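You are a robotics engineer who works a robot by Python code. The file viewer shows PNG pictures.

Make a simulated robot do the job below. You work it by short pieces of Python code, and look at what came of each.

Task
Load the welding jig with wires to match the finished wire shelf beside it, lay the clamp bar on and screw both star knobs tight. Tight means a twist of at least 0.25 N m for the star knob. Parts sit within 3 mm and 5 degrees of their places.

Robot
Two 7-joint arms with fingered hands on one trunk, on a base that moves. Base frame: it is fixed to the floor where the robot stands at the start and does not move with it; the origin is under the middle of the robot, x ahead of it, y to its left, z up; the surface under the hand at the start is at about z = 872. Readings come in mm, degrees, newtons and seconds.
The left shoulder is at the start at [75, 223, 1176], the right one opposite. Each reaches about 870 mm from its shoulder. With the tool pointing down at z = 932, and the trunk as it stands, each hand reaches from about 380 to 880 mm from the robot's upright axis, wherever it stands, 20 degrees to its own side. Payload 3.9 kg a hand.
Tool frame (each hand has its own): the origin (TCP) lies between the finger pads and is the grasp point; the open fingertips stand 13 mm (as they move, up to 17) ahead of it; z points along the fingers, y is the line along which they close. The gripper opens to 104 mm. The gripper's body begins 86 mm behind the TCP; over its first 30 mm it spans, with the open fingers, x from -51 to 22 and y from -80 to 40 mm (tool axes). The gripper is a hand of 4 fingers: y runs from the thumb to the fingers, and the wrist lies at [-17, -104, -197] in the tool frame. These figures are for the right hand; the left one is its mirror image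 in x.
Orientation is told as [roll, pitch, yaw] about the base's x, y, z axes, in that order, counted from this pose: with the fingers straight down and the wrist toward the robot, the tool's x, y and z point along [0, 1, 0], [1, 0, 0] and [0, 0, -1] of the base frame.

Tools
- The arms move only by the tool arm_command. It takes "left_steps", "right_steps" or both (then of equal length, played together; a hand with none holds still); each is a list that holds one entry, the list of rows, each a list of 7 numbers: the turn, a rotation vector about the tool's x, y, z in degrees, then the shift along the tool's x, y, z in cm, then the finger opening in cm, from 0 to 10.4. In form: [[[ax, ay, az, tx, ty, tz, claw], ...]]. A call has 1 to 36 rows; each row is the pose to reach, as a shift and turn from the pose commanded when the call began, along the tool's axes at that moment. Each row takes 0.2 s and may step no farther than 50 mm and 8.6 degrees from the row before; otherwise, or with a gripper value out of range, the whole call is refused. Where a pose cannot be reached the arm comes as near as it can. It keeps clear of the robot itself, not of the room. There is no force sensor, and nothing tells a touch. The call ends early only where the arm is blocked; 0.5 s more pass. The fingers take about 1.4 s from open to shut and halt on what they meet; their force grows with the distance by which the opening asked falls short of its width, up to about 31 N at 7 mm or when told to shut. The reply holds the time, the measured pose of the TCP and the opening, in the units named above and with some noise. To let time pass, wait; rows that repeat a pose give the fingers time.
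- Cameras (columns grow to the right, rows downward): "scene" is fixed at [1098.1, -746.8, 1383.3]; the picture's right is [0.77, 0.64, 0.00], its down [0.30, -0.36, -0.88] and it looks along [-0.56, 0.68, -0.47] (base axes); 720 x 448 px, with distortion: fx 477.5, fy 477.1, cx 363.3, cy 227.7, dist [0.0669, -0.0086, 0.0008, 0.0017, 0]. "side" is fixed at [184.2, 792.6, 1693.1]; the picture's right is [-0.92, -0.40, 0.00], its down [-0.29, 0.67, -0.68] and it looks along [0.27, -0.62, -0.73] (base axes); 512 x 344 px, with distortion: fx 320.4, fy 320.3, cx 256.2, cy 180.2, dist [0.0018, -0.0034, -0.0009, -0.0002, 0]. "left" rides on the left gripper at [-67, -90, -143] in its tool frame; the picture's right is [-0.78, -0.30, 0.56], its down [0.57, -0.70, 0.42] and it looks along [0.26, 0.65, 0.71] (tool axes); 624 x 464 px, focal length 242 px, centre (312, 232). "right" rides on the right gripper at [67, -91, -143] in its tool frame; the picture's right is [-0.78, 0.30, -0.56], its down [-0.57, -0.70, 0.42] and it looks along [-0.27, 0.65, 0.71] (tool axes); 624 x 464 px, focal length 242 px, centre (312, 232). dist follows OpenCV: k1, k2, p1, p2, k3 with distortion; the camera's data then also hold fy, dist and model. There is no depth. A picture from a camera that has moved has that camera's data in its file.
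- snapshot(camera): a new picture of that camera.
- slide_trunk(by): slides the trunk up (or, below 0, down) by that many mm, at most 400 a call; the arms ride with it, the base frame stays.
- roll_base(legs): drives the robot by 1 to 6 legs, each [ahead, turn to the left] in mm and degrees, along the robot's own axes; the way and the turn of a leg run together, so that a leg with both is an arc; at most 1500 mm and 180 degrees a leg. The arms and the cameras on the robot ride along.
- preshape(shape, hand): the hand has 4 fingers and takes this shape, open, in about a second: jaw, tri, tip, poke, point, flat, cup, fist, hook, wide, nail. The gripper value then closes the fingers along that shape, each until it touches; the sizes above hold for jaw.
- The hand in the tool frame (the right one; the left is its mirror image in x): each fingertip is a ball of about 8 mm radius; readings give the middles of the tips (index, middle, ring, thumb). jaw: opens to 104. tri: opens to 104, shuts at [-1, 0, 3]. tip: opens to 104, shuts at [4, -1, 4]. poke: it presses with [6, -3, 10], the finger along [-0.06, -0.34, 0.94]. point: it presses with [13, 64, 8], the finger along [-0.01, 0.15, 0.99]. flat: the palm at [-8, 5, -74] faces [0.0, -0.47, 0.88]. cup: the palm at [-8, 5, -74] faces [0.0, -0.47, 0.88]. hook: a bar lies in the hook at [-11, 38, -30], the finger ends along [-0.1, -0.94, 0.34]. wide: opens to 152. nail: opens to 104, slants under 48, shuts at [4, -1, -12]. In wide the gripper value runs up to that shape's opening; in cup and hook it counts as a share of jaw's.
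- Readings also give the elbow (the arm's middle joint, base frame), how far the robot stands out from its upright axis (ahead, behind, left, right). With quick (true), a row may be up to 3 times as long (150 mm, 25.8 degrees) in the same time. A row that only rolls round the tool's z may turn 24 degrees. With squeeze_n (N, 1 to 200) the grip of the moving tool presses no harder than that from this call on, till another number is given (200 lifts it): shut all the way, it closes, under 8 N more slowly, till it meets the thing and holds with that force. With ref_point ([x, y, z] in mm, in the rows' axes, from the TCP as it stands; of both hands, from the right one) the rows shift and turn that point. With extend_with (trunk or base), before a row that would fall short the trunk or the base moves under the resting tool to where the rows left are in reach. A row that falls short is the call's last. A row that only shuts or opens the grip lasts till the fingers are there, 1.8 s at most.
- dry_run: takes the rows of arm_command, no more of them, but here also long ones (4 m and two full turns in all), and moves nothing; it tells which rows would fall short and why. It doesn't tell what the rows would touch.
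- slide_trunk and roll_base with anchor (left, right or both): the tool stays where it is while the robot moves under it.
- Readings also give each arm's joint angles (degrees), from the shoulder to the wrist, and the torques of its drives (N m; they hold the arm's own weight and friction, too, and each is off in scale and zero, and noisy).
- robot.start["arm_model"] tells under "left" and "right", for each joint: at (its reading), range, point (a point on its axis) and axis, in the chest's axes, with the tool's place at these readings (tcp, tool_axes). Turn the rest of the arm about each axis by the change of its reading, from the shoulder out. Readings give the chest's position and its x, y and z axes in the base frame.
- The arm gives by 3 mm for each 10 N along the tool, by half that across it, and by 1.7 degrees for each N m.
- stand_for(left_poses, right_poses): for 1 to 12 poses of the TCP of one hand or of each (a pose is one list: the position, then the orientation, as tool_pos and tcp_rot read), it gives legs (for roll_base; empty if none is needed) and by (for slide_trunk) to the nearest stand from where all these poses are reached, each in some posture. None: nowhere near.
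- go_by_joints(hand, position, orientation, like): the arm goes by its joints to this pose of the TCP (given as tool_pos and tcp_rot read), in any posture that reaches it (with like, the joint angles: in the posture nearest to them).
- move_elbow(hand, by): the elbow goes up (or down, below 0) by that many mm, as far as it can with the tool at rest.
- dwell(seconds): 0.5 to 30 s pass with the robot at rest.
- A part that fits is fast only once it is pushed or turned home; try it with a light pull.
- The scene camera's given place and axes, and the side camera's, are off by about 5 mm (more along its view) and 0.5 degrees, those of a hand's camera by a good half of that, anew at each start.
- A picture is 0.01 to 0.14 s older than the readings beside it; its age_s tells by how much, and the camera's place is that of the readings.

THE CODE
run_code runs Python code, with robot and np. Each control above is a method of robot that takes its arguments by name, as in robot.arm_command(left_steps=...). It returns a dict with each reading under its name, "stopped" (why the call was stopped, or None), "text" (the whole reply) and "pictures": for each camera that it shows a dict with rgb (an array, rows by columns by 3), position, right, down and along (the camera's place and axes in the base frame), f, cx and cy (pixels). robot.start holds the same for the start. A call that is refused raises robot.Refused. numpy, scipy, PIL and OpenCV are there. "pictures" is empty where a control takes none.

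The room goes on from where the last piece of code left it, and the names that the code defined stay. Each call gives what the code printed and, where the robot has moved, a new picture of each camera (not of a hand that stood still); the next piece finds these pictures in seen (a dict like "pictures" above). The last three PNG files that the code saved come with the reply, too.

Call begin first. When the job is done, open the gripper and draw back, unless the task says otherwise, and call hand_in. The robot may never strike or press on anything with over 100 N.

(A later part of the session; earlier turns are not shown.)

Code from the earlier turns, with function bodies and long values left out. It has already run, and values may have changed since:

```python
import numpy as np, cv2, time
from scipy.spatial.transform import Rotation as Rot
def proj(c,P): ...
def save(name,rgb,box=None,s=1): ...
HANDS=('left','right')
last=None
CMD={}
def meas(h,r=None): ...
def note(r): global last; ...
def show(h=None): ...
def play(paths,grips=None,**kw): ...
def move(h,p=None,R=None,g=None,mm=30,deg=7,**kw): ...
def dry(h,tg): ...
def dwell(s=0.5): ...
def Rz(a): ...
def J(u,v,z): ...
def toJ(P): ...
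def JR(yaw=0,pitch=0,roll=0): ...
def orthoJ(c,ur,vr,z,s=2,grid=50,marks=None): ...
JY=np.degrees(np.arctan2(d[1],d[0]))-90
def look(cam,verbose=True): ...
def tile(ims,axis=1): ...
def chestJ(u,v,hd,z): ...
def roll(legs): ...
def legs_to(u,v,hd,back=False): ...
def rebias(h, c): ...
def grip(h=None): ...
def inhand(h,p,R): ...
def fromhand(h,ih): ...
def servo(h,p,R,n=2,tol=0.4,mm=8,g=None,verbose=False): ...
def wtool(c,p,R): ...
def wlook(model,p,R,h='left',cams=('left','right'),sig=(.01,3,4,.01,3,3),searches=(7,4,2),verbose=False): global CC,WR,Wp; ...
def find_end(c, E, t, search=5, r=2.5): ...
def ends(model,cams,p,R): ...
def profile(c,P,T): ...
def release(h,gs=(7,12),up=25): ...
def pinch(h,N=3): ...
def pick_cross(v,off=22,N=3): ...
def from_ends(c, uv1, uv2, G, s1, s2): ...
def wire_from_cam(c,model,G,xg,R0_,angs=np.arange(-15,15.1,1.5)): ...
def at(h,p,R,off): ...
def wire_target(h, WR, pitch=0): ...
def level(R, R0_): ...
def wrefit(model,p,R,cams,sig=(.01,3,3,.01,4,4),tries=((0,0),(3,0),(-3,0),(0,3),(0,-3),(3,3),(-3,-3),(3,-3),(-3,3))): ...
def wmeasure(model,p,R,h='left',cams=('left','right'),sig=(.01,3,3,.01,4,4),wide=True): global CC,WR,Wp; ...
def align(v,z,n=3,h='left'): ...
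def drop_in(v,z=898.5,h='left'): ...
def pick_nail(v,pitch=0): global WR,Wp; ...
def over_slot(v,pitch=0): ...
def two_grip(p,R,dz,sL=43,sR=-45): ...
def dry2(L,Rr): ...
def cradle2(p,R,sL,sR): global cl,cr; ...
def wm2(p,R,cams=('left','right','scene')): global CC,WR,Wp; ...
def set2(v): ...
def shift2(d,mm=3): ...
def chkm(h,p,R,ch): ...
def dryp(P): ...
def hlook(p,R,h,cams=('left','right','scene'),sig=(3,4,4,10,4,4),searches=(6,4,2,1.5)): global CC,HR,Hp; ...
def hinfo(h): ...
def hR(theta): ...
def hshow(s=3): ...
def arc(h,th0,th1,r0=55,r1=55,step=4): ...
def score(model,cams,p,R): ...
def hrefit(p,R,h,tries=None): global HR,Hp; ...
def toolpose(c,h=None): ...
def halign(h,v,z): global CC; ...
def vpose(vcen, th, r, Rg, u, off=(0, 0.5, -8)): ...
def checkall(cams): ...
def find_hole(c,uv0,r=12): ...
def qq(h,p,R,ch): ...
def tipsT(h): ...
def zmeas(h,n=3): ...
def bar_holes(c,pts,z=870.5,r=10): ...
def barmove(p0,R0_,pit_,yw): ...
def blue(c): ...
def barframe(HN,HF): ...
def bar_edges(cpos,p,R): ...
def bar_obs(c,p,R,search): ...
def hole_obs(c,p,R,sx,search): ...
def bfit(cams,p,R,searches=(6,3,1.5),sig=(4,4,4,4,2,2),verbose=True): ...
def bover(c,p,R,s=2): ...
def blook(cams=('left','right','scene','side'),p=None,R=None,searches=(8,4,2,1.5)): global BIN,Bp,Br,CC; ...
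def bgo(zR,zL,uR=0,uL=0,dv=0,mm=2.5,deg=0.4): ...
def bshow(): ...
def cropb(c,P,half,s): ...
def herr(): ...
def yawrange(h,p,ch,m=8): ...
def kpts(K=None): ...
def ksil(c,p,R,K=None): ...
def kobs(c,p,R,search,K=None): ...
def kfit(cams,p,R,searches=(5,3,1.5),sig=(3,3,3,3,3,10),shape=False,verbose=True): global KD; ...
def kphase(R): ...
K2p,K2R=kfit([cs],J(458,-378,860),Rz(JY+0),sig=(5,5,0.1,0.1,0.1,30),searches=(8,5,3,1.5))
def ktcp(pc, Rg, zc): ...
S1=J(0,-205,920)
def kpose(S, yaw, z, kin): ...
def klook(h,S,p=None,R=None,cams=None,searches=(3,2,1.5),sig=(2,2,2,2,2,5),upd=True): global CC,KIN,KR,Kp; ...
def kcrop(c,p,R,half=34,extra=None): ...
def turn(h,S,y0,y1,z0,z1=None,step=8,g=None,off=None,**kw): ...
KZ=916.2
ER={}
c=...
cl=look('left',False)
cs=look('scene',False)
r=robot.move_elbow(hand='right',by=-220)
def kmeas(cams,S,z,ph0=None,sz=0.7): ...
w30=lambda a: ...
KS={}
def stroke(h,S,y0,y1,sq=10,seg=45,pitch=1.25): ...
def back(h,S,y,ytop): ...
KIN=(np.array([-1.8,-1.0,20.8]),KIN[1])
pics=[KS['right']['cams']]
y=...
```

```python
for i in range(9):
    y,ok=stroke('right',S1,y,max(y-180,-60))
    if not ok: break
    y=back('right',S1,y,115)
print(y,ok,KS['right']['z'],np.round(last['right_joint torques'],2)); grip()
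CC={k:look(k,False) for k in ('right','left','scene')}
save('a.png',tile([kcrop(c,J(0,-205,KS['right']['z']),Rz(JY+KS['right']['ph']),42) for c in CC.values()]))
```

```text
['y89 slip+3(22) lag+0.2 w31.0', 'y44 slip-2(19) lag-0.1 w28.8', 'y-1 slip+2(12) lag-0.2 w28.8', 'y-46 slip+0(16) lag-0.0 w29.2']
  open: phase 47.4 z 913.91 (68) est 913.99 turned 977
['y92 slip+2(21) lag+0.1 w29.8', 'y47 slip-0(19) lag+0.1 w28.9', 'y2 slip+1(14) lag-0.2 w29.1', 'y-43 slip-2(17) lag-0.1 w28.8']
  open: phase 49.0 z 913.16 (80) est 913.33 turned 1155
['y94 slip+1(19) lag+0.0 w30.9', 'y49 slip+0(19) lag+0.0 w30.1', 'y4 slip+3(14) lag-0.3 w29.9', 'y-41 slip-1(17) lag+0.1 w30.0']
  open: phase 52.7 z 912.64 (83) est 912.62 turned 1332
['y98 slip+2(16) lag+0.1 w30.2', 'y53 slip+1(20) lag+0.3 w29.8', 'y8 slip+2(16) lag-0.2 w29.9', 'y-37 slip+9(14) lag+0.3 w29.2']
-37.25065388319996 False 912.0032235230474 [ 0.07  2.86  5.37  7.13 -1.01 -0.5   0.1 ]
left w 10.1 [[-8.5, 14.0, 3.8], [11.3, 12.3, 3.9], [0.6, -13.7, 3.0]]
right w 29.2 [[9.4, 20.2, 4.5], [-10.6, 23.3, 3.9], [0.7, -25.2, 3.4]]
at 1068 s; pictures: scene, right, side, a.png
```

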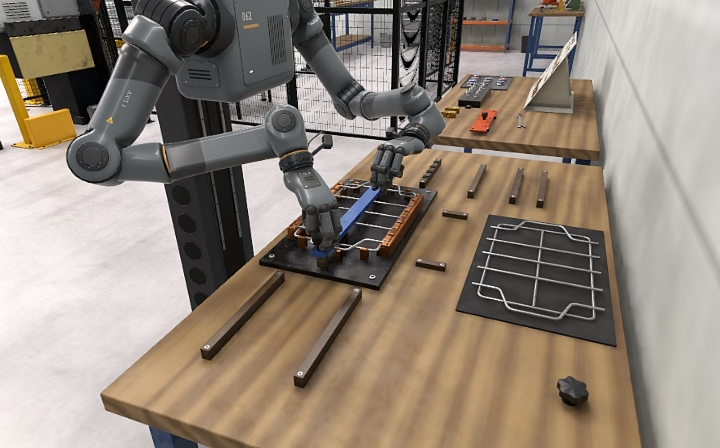

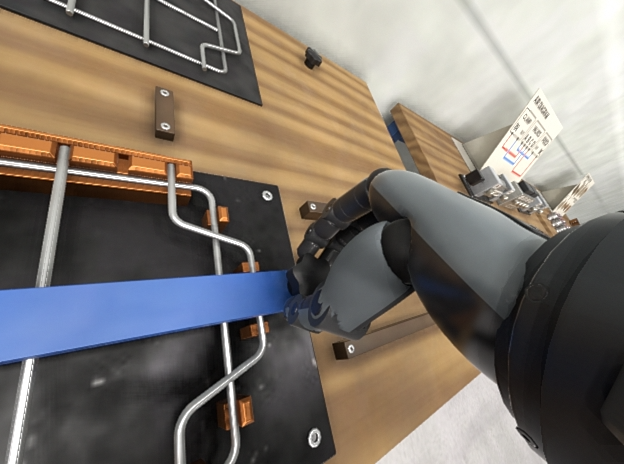

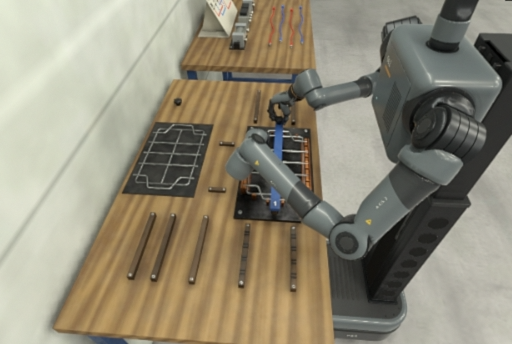

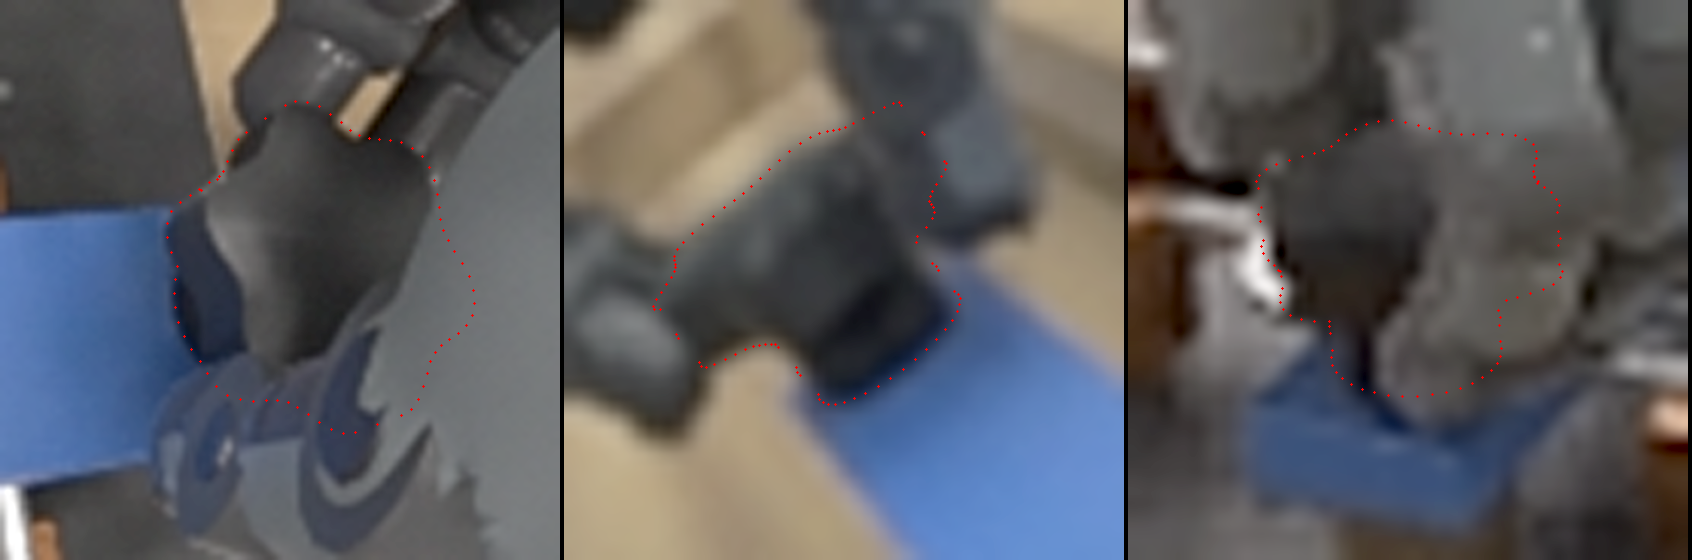

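```python
y=back('right',S1,y,50); print(y)
def yawerr(h,c=None):
    a=np.degrees(Rot.from_matrix(meas(h)[1]@CMD[h][1].T).as_rotvec()[2])
    b=np.degrees(Rot.from_matrix(c['true'][1]@CMD[h][1].T).as_rotvec()[2]) if c is not None else np.nan
    return a,b
def probe(h,S,y,tag=''):
    dwell(0.6); c=look(h,False); st_=KS[h]; ph,z,sc_=kmeas([c],S,st_['z'],st_['ph']); a,b=yawerr(h,c)
    print(tag,'y%.0f phase %.1f (%.0f) d%+.1f lag %.2f %.2f w %.1f'%(y,ph,sc_,w30(ph-st_['ph']),a,b,last[h+'_gripper_width']),np.round(last[h+'_joint torques'],2),c['nob'])
    if sc_>8: st_['ph']=ph
    return a,b,ph
# free run for the zero
z=KS['right']['z']
turn('right',S1,y,y+6,z); turn('right',S1,y+6,y,z); probe('right',S1,y,'free')
for k in (1,2,3):
    turn('right',S1,y-10*(k-1),y-10*k,z,step=4); probe('right',S1,y-10*k,'free')
turn('right',S1,y-30,y+6,z); turn('right',S1,y+6,y,z)
play({'right':[CMD['right']]*5},{'right':0},squeeze_n=20); a0=probe('right',S1,y,'shut')
for k in range(5):
    turn('right',S1,y,y-6,z,step=3); y-=6; a=probe('right',S1,y)
    if 0.5*(a[0]+a[1])-0.5*(a0[0]+a0[1])>0.85: break
```

```text
open: phase 7.4 z 912.16 (83) est 912.00 turned 1499
37.446752736211096
free y37 phase 7.1 (29) d-0.3 lag 0.27 0.14 w 56.7 [ 2.43  5.36  8.83  3.36 -0.63  0.86  0.05] 5
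free y27 phase 7.8 (21) d+0.7 lag 0.17 0.13 w 56.7 [ 2.24  4.9   8.8   4.67 -0.76  0.78  0.03] 6
free y17 phase 8.6 (19) d+0.8 lag 0.17 0.11 w 56.7 [ 1.35  4.62  8.31  5.89 -0.87  0.76  0.13] 5
free y7 phase 8.2 (24) d-0.3 lag 0.07 -0.11 w 56.7 [ 1.14  4.91  7.86  7.25 -1.    0.64  0.11] 5
shut y37 phase 7.6 (19) d-0.7 lag -0.13 -0.03 w 28.9 [ 2.61  5.23  8.99  2.69 -0.68  0.7   0.1 ] 5
 y31 phase 7.4 (19) d-0.2 lag 0.27 0.22 w 27.5 [ 2.7   5.11  9.48  2.79 -0.9   0.61  0.16] 6
 y25 phase 1.9 (16) d-5.5 lag 0.27 0.31 w 27.0 [ 1.51  4.76  8.33  4.57 -0.56  0.72  0.31] 6
 y19 phase 55.8 (16) d-6.1 lag 0.17 0.13 w 26.8 [ 1.57  4.61  8.19  5.56 -0.76  0.53  0.31] 5
 y13 phase 50.8 (15) d-4.9 lag 0.57 0.48 w 26.7 [ 1.18  4.52  8.32  5.95 -0.93  0.52  0.37] 5
 y7 phase 45.5 (14) d-5.3 lag 0.67 0.55 w 26.6 [ 0.72  4.41  8.58  5.44 -1.15  0.29  0.35] 4
at 1091 s; pictures: scene, right, side
```

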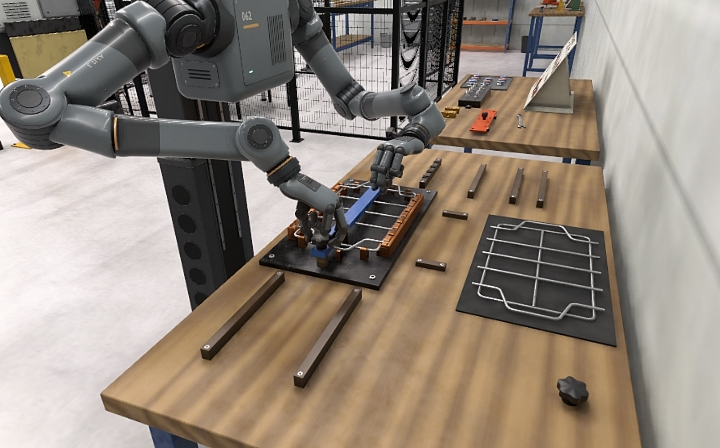

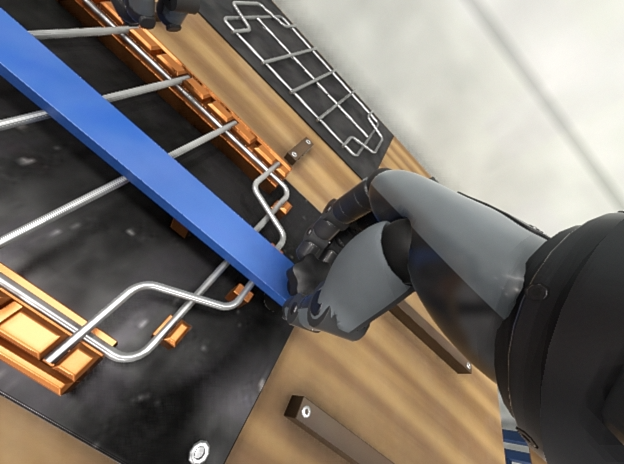

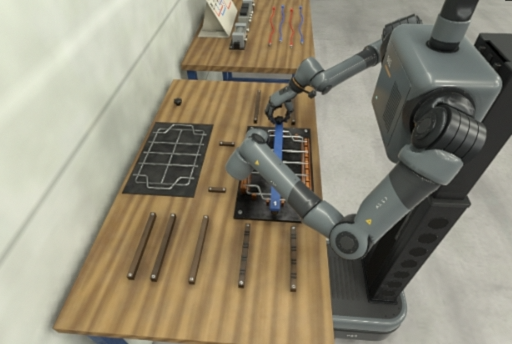

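```python
for k in range(6):
    turn('right',S1,y,y-6,z,step=3); y-=6; ph0=KS['right']['ph']; a=probe('right',S1,y)
    if 0.5*(a[0]+a[1])>0.95 or last['right_joint torques'][6]>0.55: break
grip()
CC={k:look(k,False) for k in ('right','left','scene')}
save('a.png',tile([kcrop(c,J(0,-205,KS['right']['z']),Rz(JY+KS['right']['ph']),42) for c in CC.values()]))
```

```text
y1 phase 41.3 (13) d-4.3 lag 0.37 0.41 w 26.2 [ 0.65  3.83  7.26  6.64 -0.98 -0.3   0.34] 3
 y-5 phase 40.0 (10) d-1.3 lag 0.57 0.56 w 25.2 [ 1.06  4.16  8.97  7.26 -1.61 -0.07  0.33] 4
 y-11 phase 32.5 (15) d-7.5 lag 0.47 0.56 w 25.1 [ 0.97  3.73  9.14  7.4  -1.91 -0.21  0.41] 5
 y-17 phase 29.3 (14) d-3.2 lag 0.67 0.62 w 25.6 [ 0.9   3.94  8.42  8.28 -1.59 -0.24  0.38] 5
 y-23 phase 25.6 (13) d-3.7 lag 0.87 0.84 w 25.6 [ 0.5   3.35  6.99  7.51 -1.33 -0.58  0.42] 5
 y-29 phase 21.7 (13) d-3.9 lag 0.97 0.89 w 25.7 [ 0.76  3.04  7.12  8.35 -1.55 -0.64  0.42] 5
left w 10.1 [[-8.5, 14.0, 3.8], [11.3, 12.3, 3.9], [0.6, -13.7, 3.0]]
right w 25.7 [[8.4, 19.7, 4.5], [-11.1, 21.1, 4.3], [0.1, -25.8, 2.7]]
at 1099 s; pictures: scene, right, side, a.png
```

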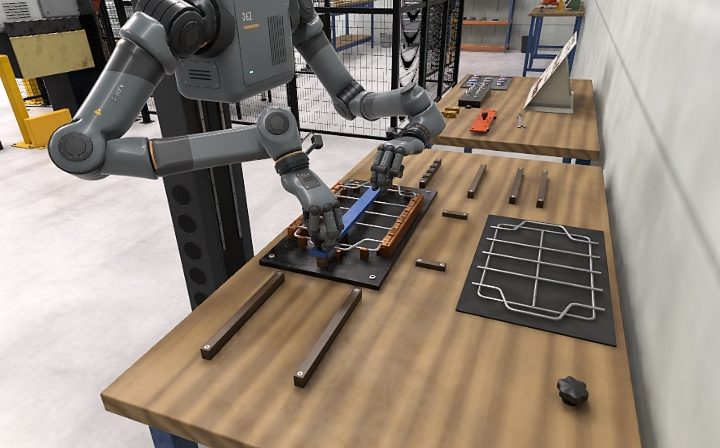

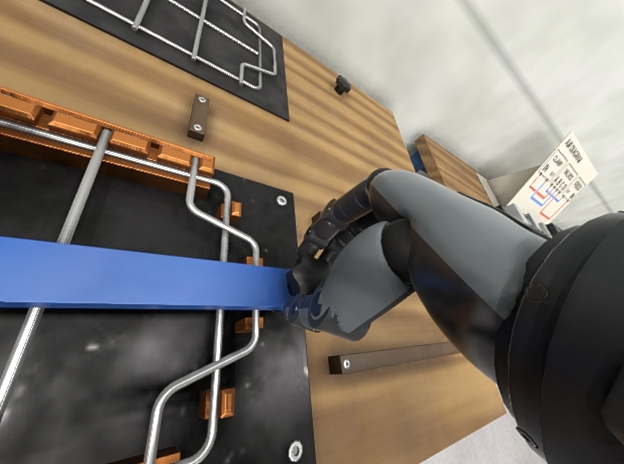

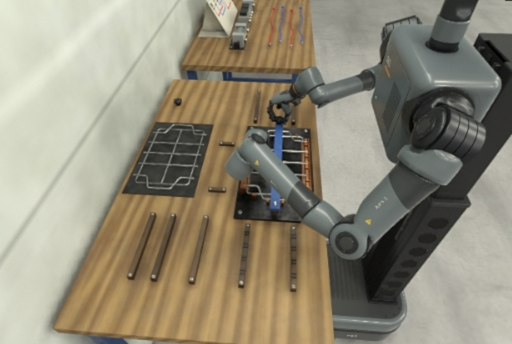

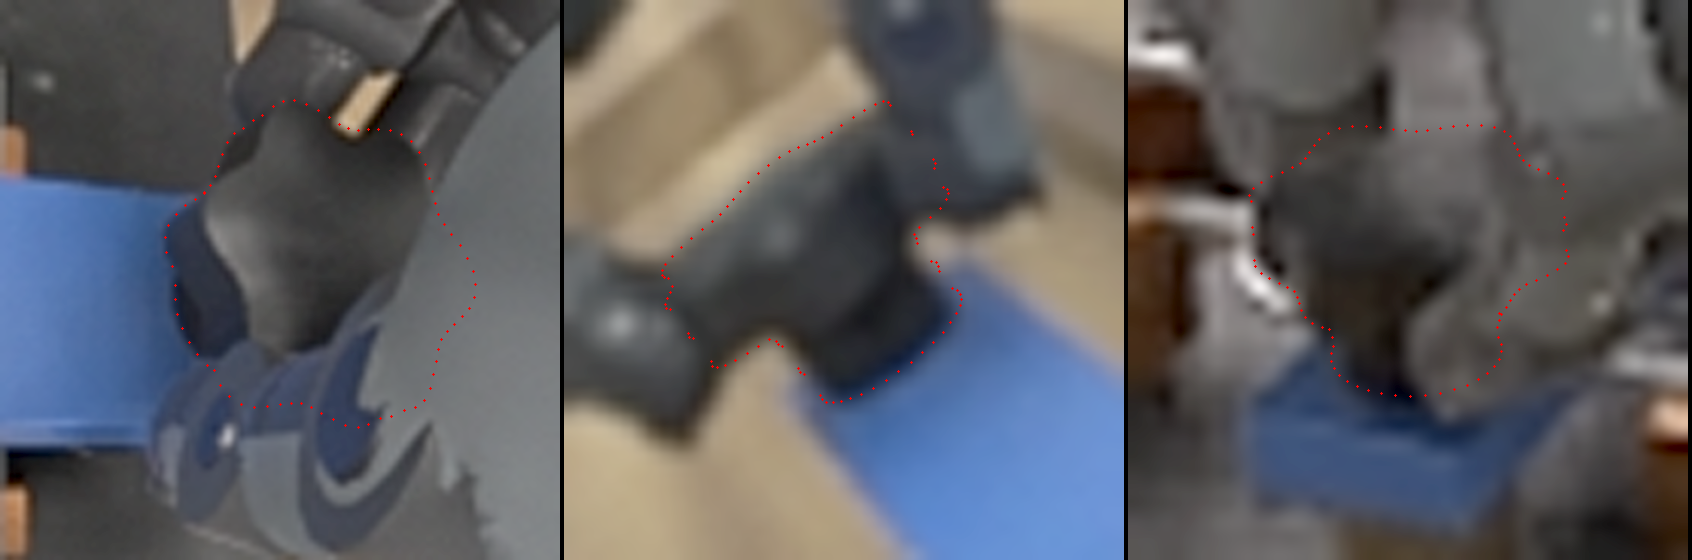

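```python
play({'right':[CMD['right']]*4},{'right':56}); a=probe('right',S1,y,'open')
turn('right',S1,y,y+8,z); turn('right',S1,y+8,y,z,step=3); a=probe('right',S1,y,'free')
y=back('right',S1,y,40); print(y)
CC={k:look(k,False) for k in ('right','left','scene','side')}
Bp,Br=bfit(list(CC.values()),J(0,0,911),Rz(JY+90),searches=(3,2,1.5))
save('a.png',tile([kcrop(c,J(0,-205,KS['right']['z']),Rz(JY+KS['right']['ph']),42) for c in list(CC.values())[:3]]))
```

```text
open y-29 phase 20.0 (35) d-1.7 lag 0.17 0.17 w 56.6 [ 1.28  2.9   5.8   8.69 -1.27  0.32  0.1 ] 5
free y-29 phase 20.0 (35) d+0.0 lag 0.17 0.13 w 56.6 [ 1.56  3.44  5.66  8.54 -1.22  0.32  0.08] 5
  open: phase 20.7 z 912.07 (79) est 912.08 turned 1499
50.74947078350439
bar holes [  -0.99 -204.41  910.06] [ -1.   205.58 912.43] roll -3.2 [(131, -0.07, 0.13, []), (103, -0.03, 0.2, []), (69, 0.18, 0.22, []), (93, -0.11, 0.13, [])]
at 1109 s; pictures: scene, right, side, a.png
```

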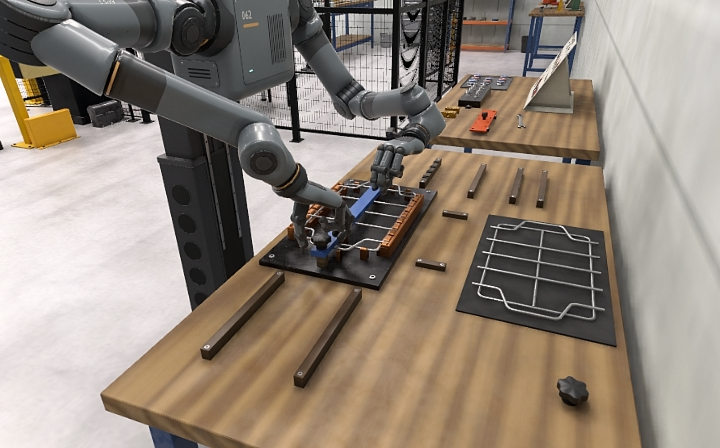

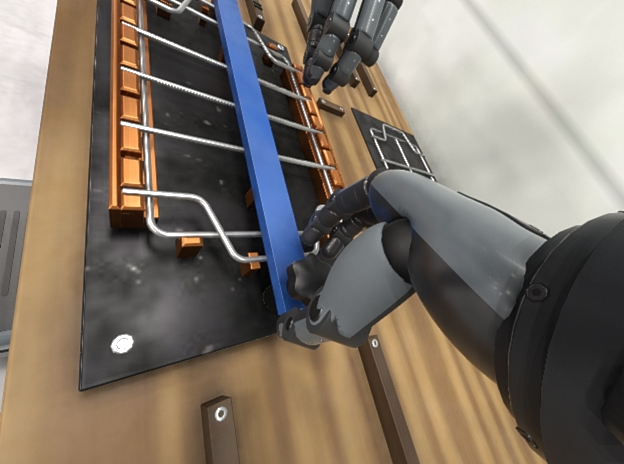

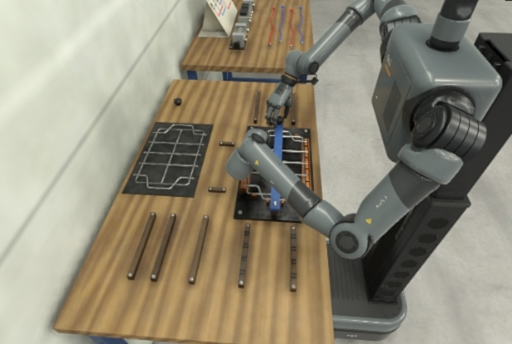

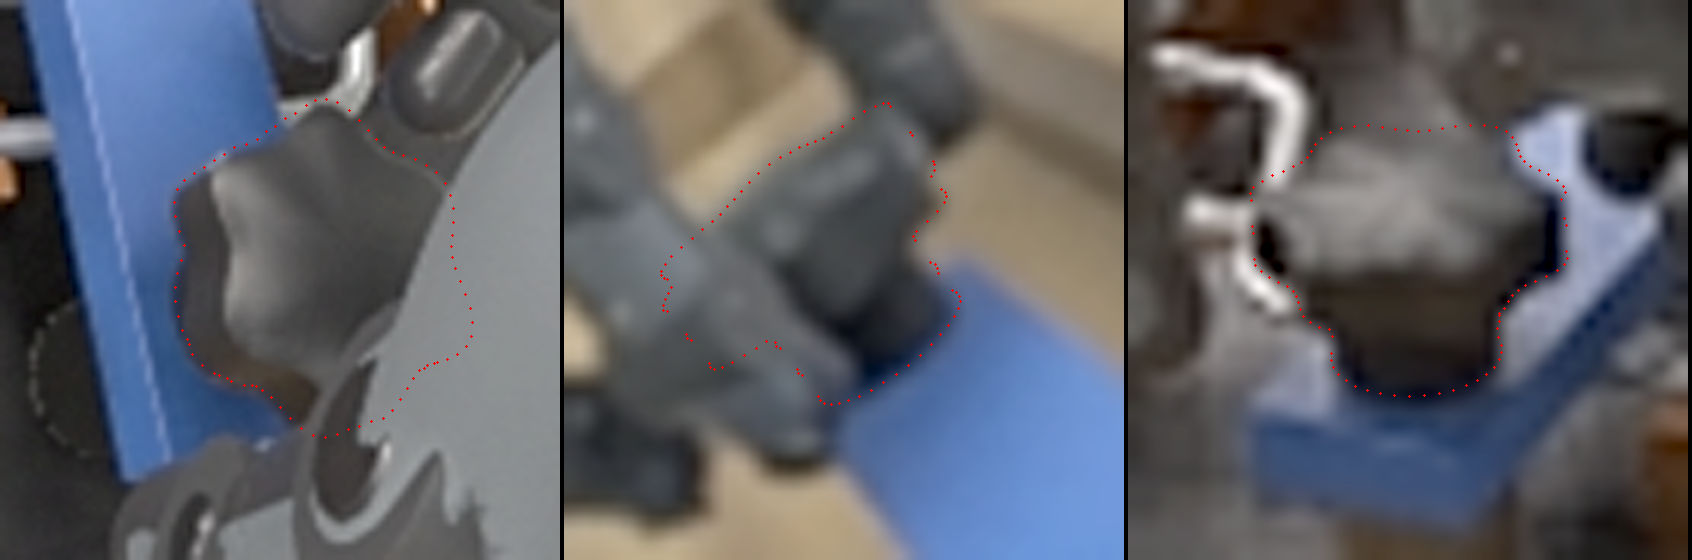

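```python
move('right',CMD['right'][0]+[0,0,45],mm=8)
move('right',J(130,-330,985),JR(60,0,0),mm=25)
print(dry('left',[(J(62,-150,950),JR(-95,-50,0))]))
move('left',J(62,-150,955),JR(-95,-48,0),mm=15,deg=4); dwell(0.8)
CC={k:look(k,True) for k in ('right','left','scene')}
for c in CC.values(): print(toJ(c['position']))
p_,R_=kfit(list(CC.values()),J(0,-205,911.5),Rz(JY+20.5),sig=(1,1,2,0.3,0.3,5),searches=(3,2,1.5))
Bp,Br=bfit(list(CC.values()),J(0,0,911),Rz(JY+90),searches=(3,2,1.5),sig=(1,1,2,0.5,1,0.3))
th=np.linspace(0,2*np.pi,24,endpoint=False); ex=J(0,-205,910.5)+np.c_[10.7*np.cos(th),10.7*np.sin(th),0*th]
save('a.png',tile([kcrop(c,p_,R_,36,ex) for c in CC.values()])); show()
```

```text
every row is in reach
left fingertips at the last pose, as now bent (base frame): [[554.0, -128.0, 958.0], [572.0, -123.0, 957.0], [577.0, -63.0, 980.0], [557.0, -109.0, 938.0]]
img 608 right screws ['A', 's0', 's2', 's3', 'f0'] corr [-0.14 -1.29 -0.53 -0.02 -0.01 -0.1 ] true-cmd(J) [-1.14 -1.11 -0.63] [-0.14  0.06  0.06]
img 609 left screws ['A', 'B'] corr [-0.06  0.63 -1.13  0.03  0.1   0.05] true-cmd(J) [ 0.12  1.59 -1.68] [ 0.07  0.18 -0.04]
[  26.49 -379.24 1126.98]
[ 11.68  22.61 981.48]
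[ 371.87 -929.51 1385.44]
knob base [   0.19 -206.46  911.99] tilt [0.8 2.7] phase 20.6 [(42, -0.11, 0.15), (80, -0.24, 0.39), (19, -0.47, 0.47)] 
bar holes [  -0.68 -205.41  910.29] [  0.42 204.59 912.31] roll 0.2 [(94, 0.14, 0.16, []), (60, 0.01, 0.15, []), (18, 0.0, 0.13, [])]
left pos [ 558.6 -114.2  953.9] rot [-0.2, -48.0, -76.1] w 10.1 q [ 31.8   4.8 -41.7  77.4 102.8 -47.7 -77.1] elb [ 208.5  249.2 1056.4]
right pos [ 680.7 -264.6  984.8] rot [0.0, 0.2, 79.1] w 56.6 q [ 15.7  78.2 -18.9  90.8 110.  -64.9 -58.9] elb [ 338.9 -457.6 1236.9]
at 1116 s; pictures: scene, right, left, side, a.png
```

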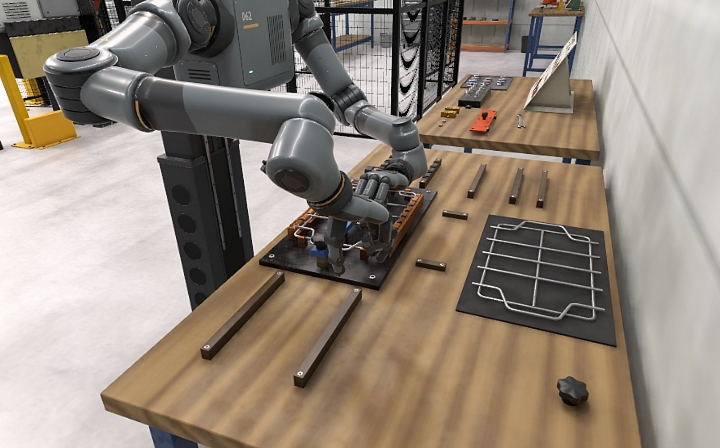

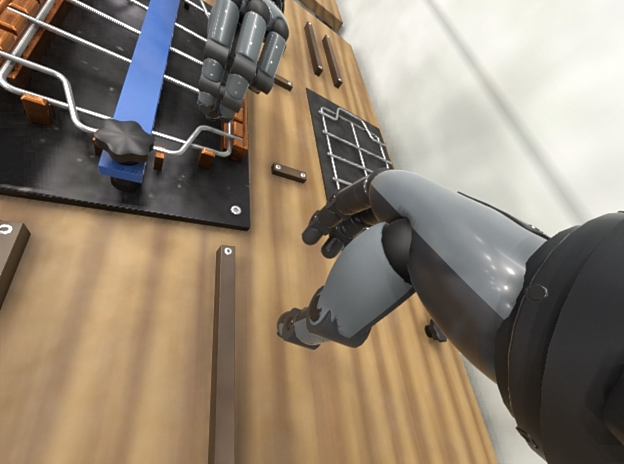

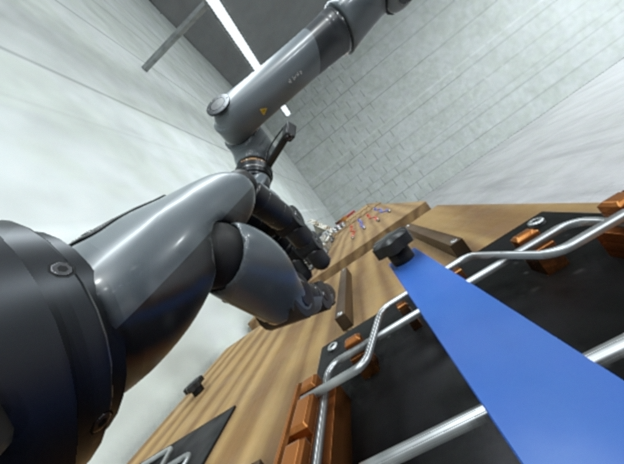

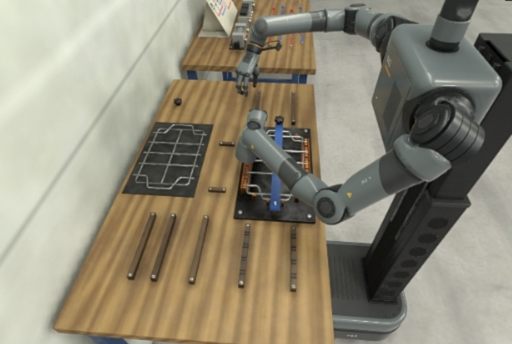

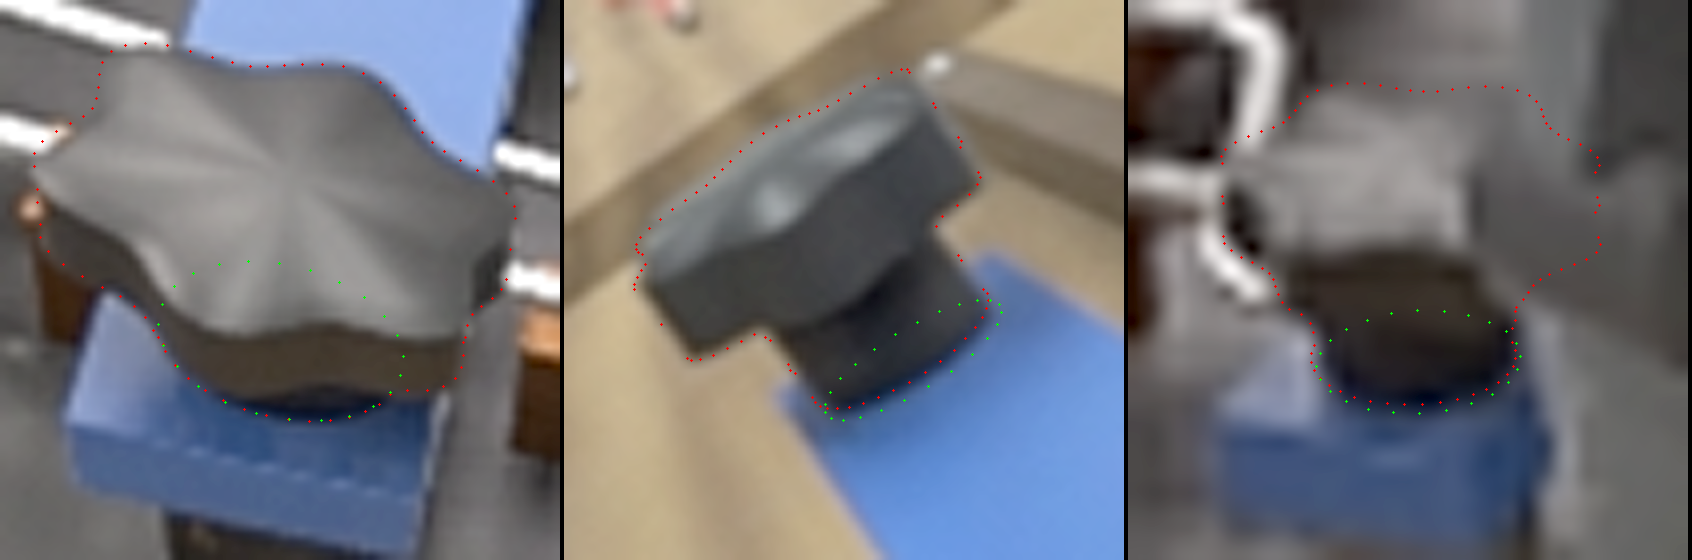

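```python
for (u,v,hd) in [(-420,200,0),(-420,260,0),(-420,200,15),(-440,150,20),(-400,100,15)]:
    c_=chestJ(u,v,hd,1294)
    print((u,v,hd),'R@+v',yawrange('right',J(0,205,930),c_),'R@-v',yawrange('right',J(0,-205,930),c_),'obs',chkm('left',J(50,400,965),JR(-100,-35,0),c_))
for (u,v,hd) in [(-320,-120,15),(-320,-60,15),(-310,-60,5),(-330,-20,20)]:
    c_=chestJ(u,v,hd,1294); print((u,v,hd),[qq('right',J(459.8,-381.3,z),JR(11.7,0,0),c_) for z in (880,950)])
c=look('scene',False); save('a.png',orthoJ(c,(400,600),(-480,-280),860,3,20))
```

```text
(-420, 200, 0) R@+v ([-50, 250], 1004) R@-v ([-110, 190], 1004) obs l m20 elbz1087
(-420, 260, 0) R@+v ([-50, 250], 1004) R@-v ([-170, 175], 1004) obs l m20 elbz1057
(-420, 200, 15) R@+v ([-50, 250], 1005) R@-v ([-125, 190], 1010) obs l m20 elbz1107
(-440, 150, 20) R@+v ([-35, 250], 1004) R@-v ([-5, 205], 1011) obs l m20 elbz1188
(-400, 100, 15) R@+v ([-35, 250], 1004) R@-v None obs l m20 elbz1182
(-320, -120, 15) ['r m20 q[ 30.  39. -15.  60.  41. -50.   4.] elb[  12. -428. 1116.]', 'r m20 q[ 30.  43. -12.  70.  41. -59.   7.] elb[  11. -446. 1128.]']
(-320, -60, 15) ['r m20 q[ 31.  44. -15.  54.  50. -47.  -4.] elb[  15. -386. 1133.]', 'r m20 q[ 29.  48. -11.  65.  49. -57.   0.] elb[  10. -406. 1143.]']
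(-310, -60, 5) ['r m20 q[ 45.  34. -26.  43.  51. -45.  -7.] elb[  19. -376. 1149.]', 'r m20 q[ 43.  39. -21.  57.  48. -55.  -1.] elb[  10. -400. 1154.]']
(-330, -20, 20) ['r m20 q[ 28.  51. -12.  48.  61. -46. -13.] elb[  23. -350. 1150.]', 'r m20 q[ 25.  55.  -6.  60.  57. -55.  -7.] elb[  12. -372. 1159.]']
at 1116 s; pictures: a.png
```

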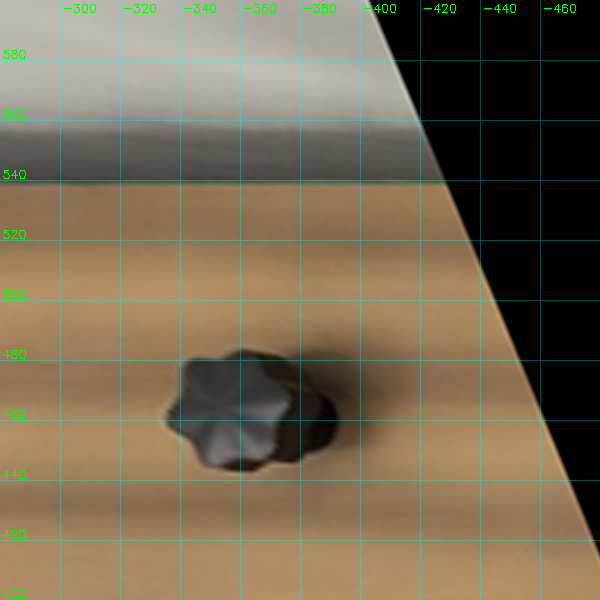

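```python
move('left',J(62,-100,1020),JR(-95,-35,0),mm=15,deg=4)
print(dry('left',[(J(60,150,1040),JR(-60,-10,0)),(J(80,330,1040),JR(-30,0,0))]))
move('left',J(60,150,1040),JR(-60,-10,0),mm=30); move('left',J(80,330,1040),JR(-30,0,0),mm=30)
move('right',J(120,-250,1040),JR(30,0,0),mm=20)
lg=legs_to(-330,-40,18); print(lg); roll(lg); show()
```

```text
every row is in reach
left fingertips at the last pose, as now bent (base frame): [[432.0, 335.0, 1036.0], [435.0, 353.0, 1036.0], [420.0, 376.0, 1094.0], [407.0, 348.0, 1037.0]]
[[0, np.float64(-63.62016443020494)], [np.float64(154.2048052321702), 0], [0, np.float64(81.6030919792014)]]
left meas-cmd [-1.04 -0.49  0.7   0.18  0.31  0.06]
right meas-cmd [-1.16  0.12 -2.   -0.49 -0.09 -0.04]
stand [-335.39  -37.3    14.68] z 1294.8
left pos [ 416.5  319.2 1040.7] rot [0.2, 0.3, 3.6] w 10.1 q [  1.9  71.3 -13.1 136.8  56.4 -61.5  21.3] elb [ -39.4  332.8 1200.3]
right pos [ 770.2 -141.5 1038. ] rot [-0.3, 0.4, 63.5] w 56.6 q [  6.5  96.1 -19.5 121.4  86.  -38.9   3.4] elb [ 519.4 -505.2 1318.1]
at 1131 s; pictures: scene, right, left, side
```

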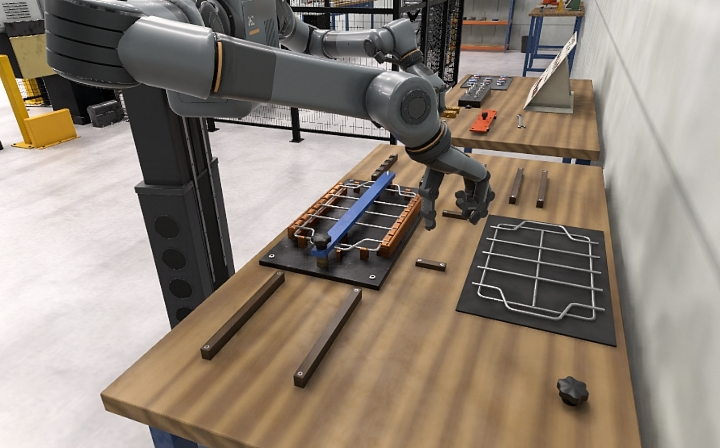

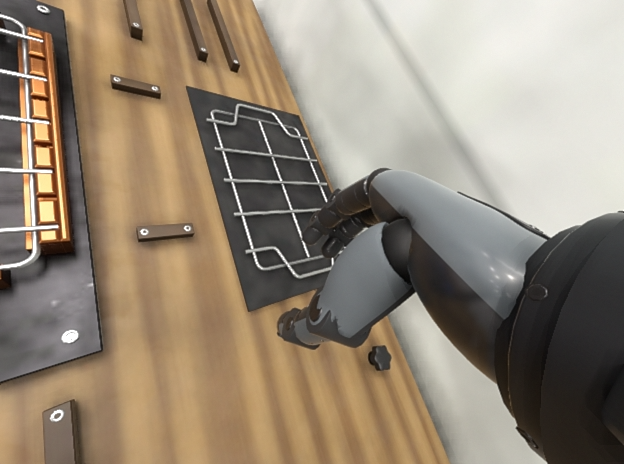

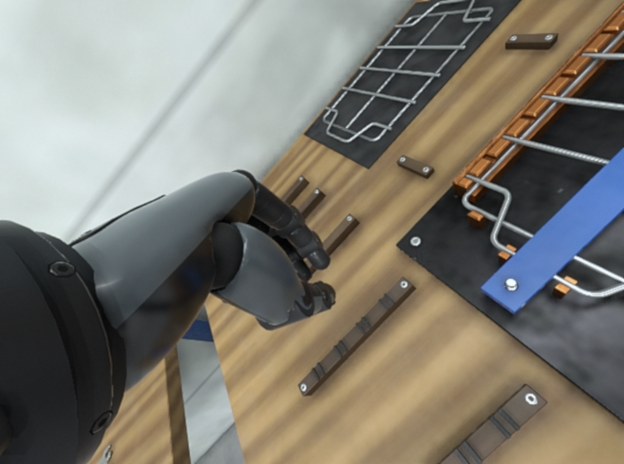

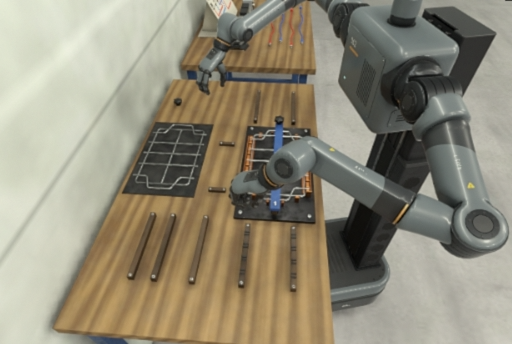

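```python
c=look('right'); rebias('right',c); cs=look('scene',False)
K2p,K2R=kfit([c,cs],K2p,K2R,sig=(2,2,1,0.1,0.1,5))
RK=JR(kphase(K2R)-30,0,0); T=ktcp(K2p,RK,K2p[2]+18.3); print(toJ(T))
print(dry('right',[(T+[0,0,90],RK),(T+[0,0,45],RK),(T,RK)]))
move('right',T+Rz(JY)@np.array([-30,0,100]),RK,mm=25,g=52); move('right',T+[0,0,45],RK,mm=12); dwell(0.6)
c=look('right'); cs=look('scene',False)
p_,R_=kfit([c],K2p,K2R,sig=(3,3,0.3,0.1,0.1,5)); tp,tR=c['true']; kin=tR.T@(p_+[0,0,18.3]-tp); print('in tool',kin, toJ(tp),toJ(T))
save('a.png',tile([kcrop(c,p_,R_),kcrop(cs,K2p,K2R)])); show()
```

```text
img 612 right screws ['A', 'C', 'r4', 'r5', 'r6', 's0', 's1', 's2', 's3', 'f0'] corr [-0.12 -0.37 -0.49 -0.06 -0.03  0.02] true-cmd(J) [-0.76 -0.06 -1.49] [-0.41  0.04 -0.  ]
knob base [ 459.84 -379.89  858.41] tilt [ 0. -0.] phase 41.3 [(85, 0.1, 0.19), (69, -0.2, 0.23)] 
[ 460.53 -378.73  879.71]
every row is in reach
right fingertips at the last pose, as now bent (base frame): [[1036.0, -175.0, 876.0], [1047.0, -194.0, 876.0], [1019.0, -232.0, 934.0], [978.0, -221.0, 877.0]]
img 614 right screws [] corr [0. 0. 0. 0. 0. 0.] true-cmd(J) [0.21 0.87 0.69] [-0.08  0.05  0.2 ]
knob base [ 458.77 -380.1   858.46] tilt [ 0. -0.] phase 41.2 [(66, -0.07, 0.1)] 
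in tool [-1.75 -2.31 48.65] [ 460.73 -377.86  925.41] [ 460.53 -378.73  879.71]
left pos [ 416.5  319.3 1040.6] rot [0.1, 0.3, 3.6] w 10.1 q [  1.8  71.3 -13.  136.8  56.4 -61.5  21.3] elb [ -39.4  332.8 1200.3]
right pos [1010.2 -201.7  926.1] rot [-0.1, 0.1, 30.5] w 51.0 q [ 39.7  56.4 -36.9  53.3  69.3 -43.3  -0.3] elb [ 595.4 -359.7 1194.5]
at 1137 s; pictures: scene, right, side, a.png
```

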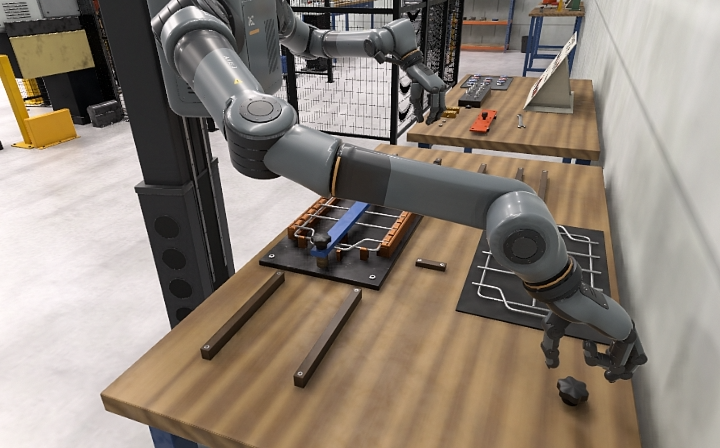

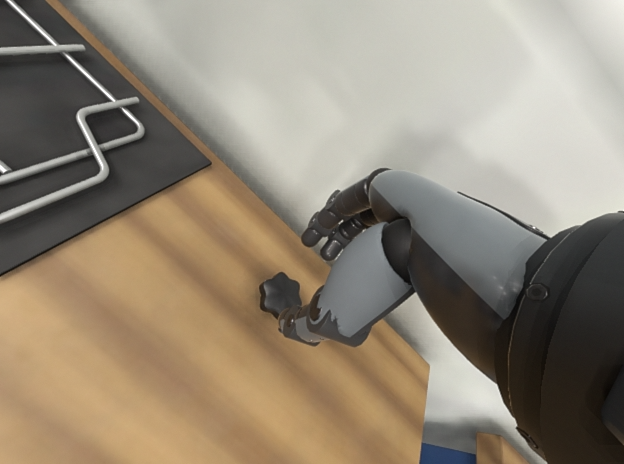

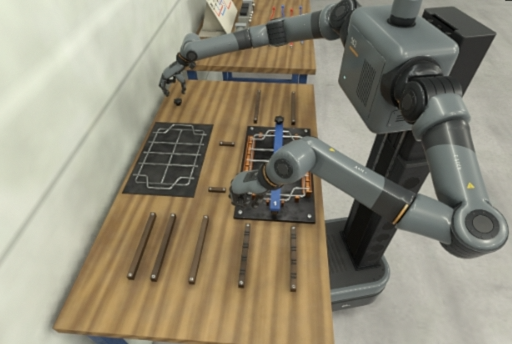

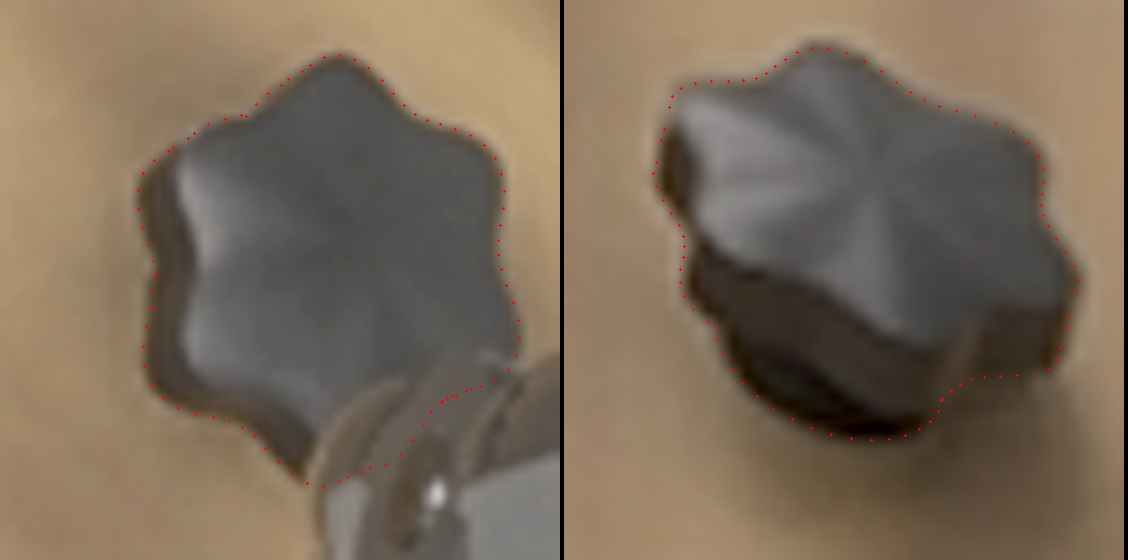

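```python
T2=T+RK@np.array([-0.3,-1.2,0])
move('right',T2,RK,mm=6); dwell(0.5)
play({'right':[CMD['right']]*6},{'right':0},squeeze_n=10); dwell(0.5); grip()
move('right',T2+[0,0,28],RK,mm=4); dwell(0.8); grip()
c=look('right',False); cs=look('scene',False); tp,tR=c['true']
Kp,KR=kfit([c,cs],tp+tR@np.array([-1.8,-0.8,21.]),K2R,searches=(4,3,1.5)); print('base in tool',tR.T@(Kp-tp),tR.T@KR[:,2])
KIN=(tR.T@(Kp-tp),tR.T@KR)
save('a.png',tile([kcrop(c,Kp,KR),kcrop(cs,Kp,KR,44)]))
```

```text
left w 10.1 [[-8.5, 14.0, 3.8], [11.3, 12.3, 3.9], [0.6, -13.7, 3.0]]
right w 32.7 [[8.8, 23.4, 3.6], [-10.8, 22.8, 3.8], [0.5, -25.3, 3.2]]
left w 10.1 [[-8.5, 14.0, 3.8], [11.3, 12.3, 3.9], [0.6, -13.7, 3.0]]
right w 32.6 [[8.8, 23.4, 3.6], [-10.8, 22.8, 3.8], [0.5, -25.3, 3.2]]
knob base [ 460.34 -380.64  886.24] tilt [ 0.6 -0.6] phase 41.8 [(29, -0.03, 0.08), (45, -0.06, 0.15)] 
base in tool [-1.81  0.13 21.17] [-0.01  0.01 -1.  ]
at 1145 s; pictures: scene, right, side, a.png
```

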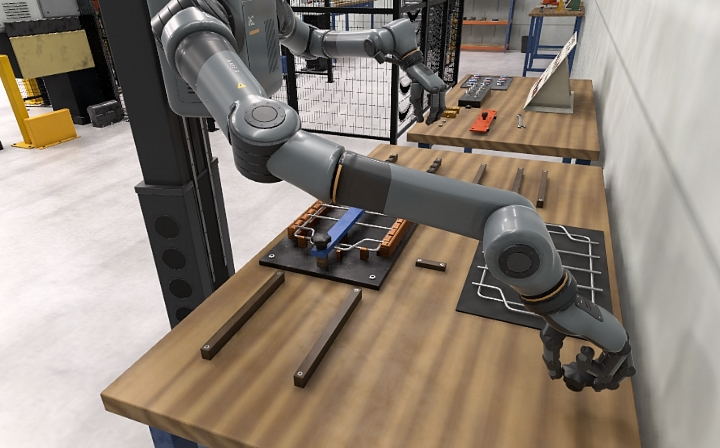

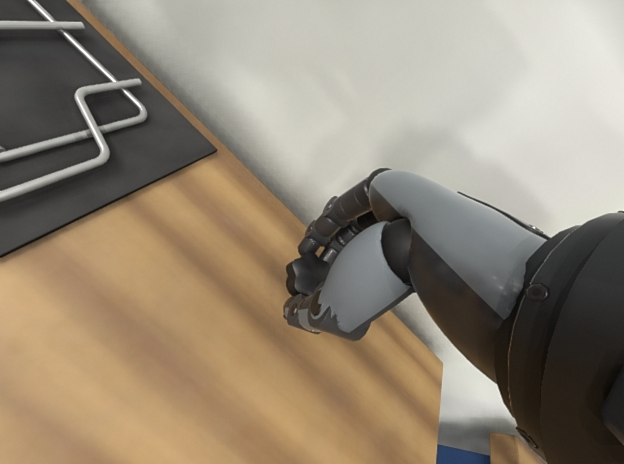

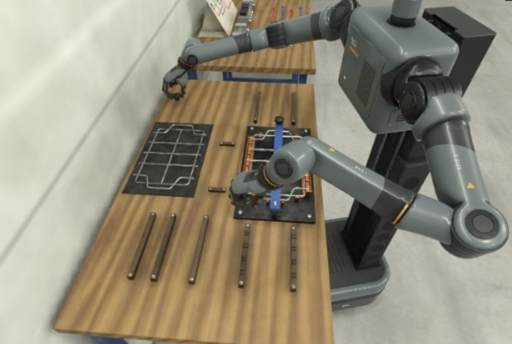

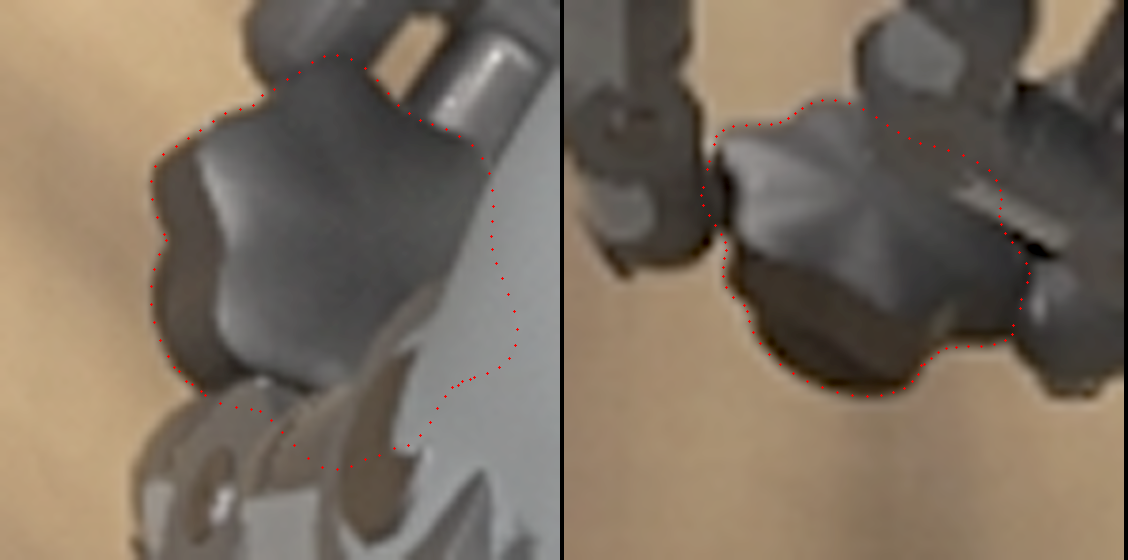

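```python
move('right',CMD['right'][0]+Rz(JY)@np.array([-40,10,70]),mm=14)
move('right',J(200,-170,1020),JR(40,0,0),mm=25)
lg=legs_to(-425,220,0,back=True); print(lg); roll(lg); show(); grip()
for h in HANDS: print(toJ(CMD[h][0]))
```

```text
[[0, np.float64(-85.43248994779276)], [np.float64(-272.042118843512), 0], [0, np.float64(70.80847665386204)]]
left meas-cmd [-0.75 -0.4  -1.    0.13  0.18  0.1 ]
right meas-cmd [ 1.16  1.99  0.5  -0.   -0.    0.06]
stand [-428.56  225.49    0.88] z 1291.8
left pos [ 344.8  460.  1039.3] rot [0.1, 0.2, -10.1] w 10.1 q [  2.   71.6 -12.5 137.1  57.1 -61.9  21.4] elb [ -92.8  579.4 1195.5]
right pos [ 520.1   -2.1 1020.8] rot [0.0, 0.0, 45.2] w 31.8 q [  6.   90.  -24.4 134.5  57.2 -43.6  32.6] elb [ 249.7 -365.2 1279.8]
left w 10.1 [[-8.5, 14.0, 3.8], [11.3, 12.3, 3.9], [0.6, -13.7, 3.0]]
right w 31.8 [[8.8, 22.4, 4.0], [-11.3, 21.8, 3.6], [0.0, -25.5, 2.6]]
[  46.32  464.57 1040.3 ]
[  60.06  -31.02 1020.3 ]
at 1158 s; pictures: scene, right, left, side
```

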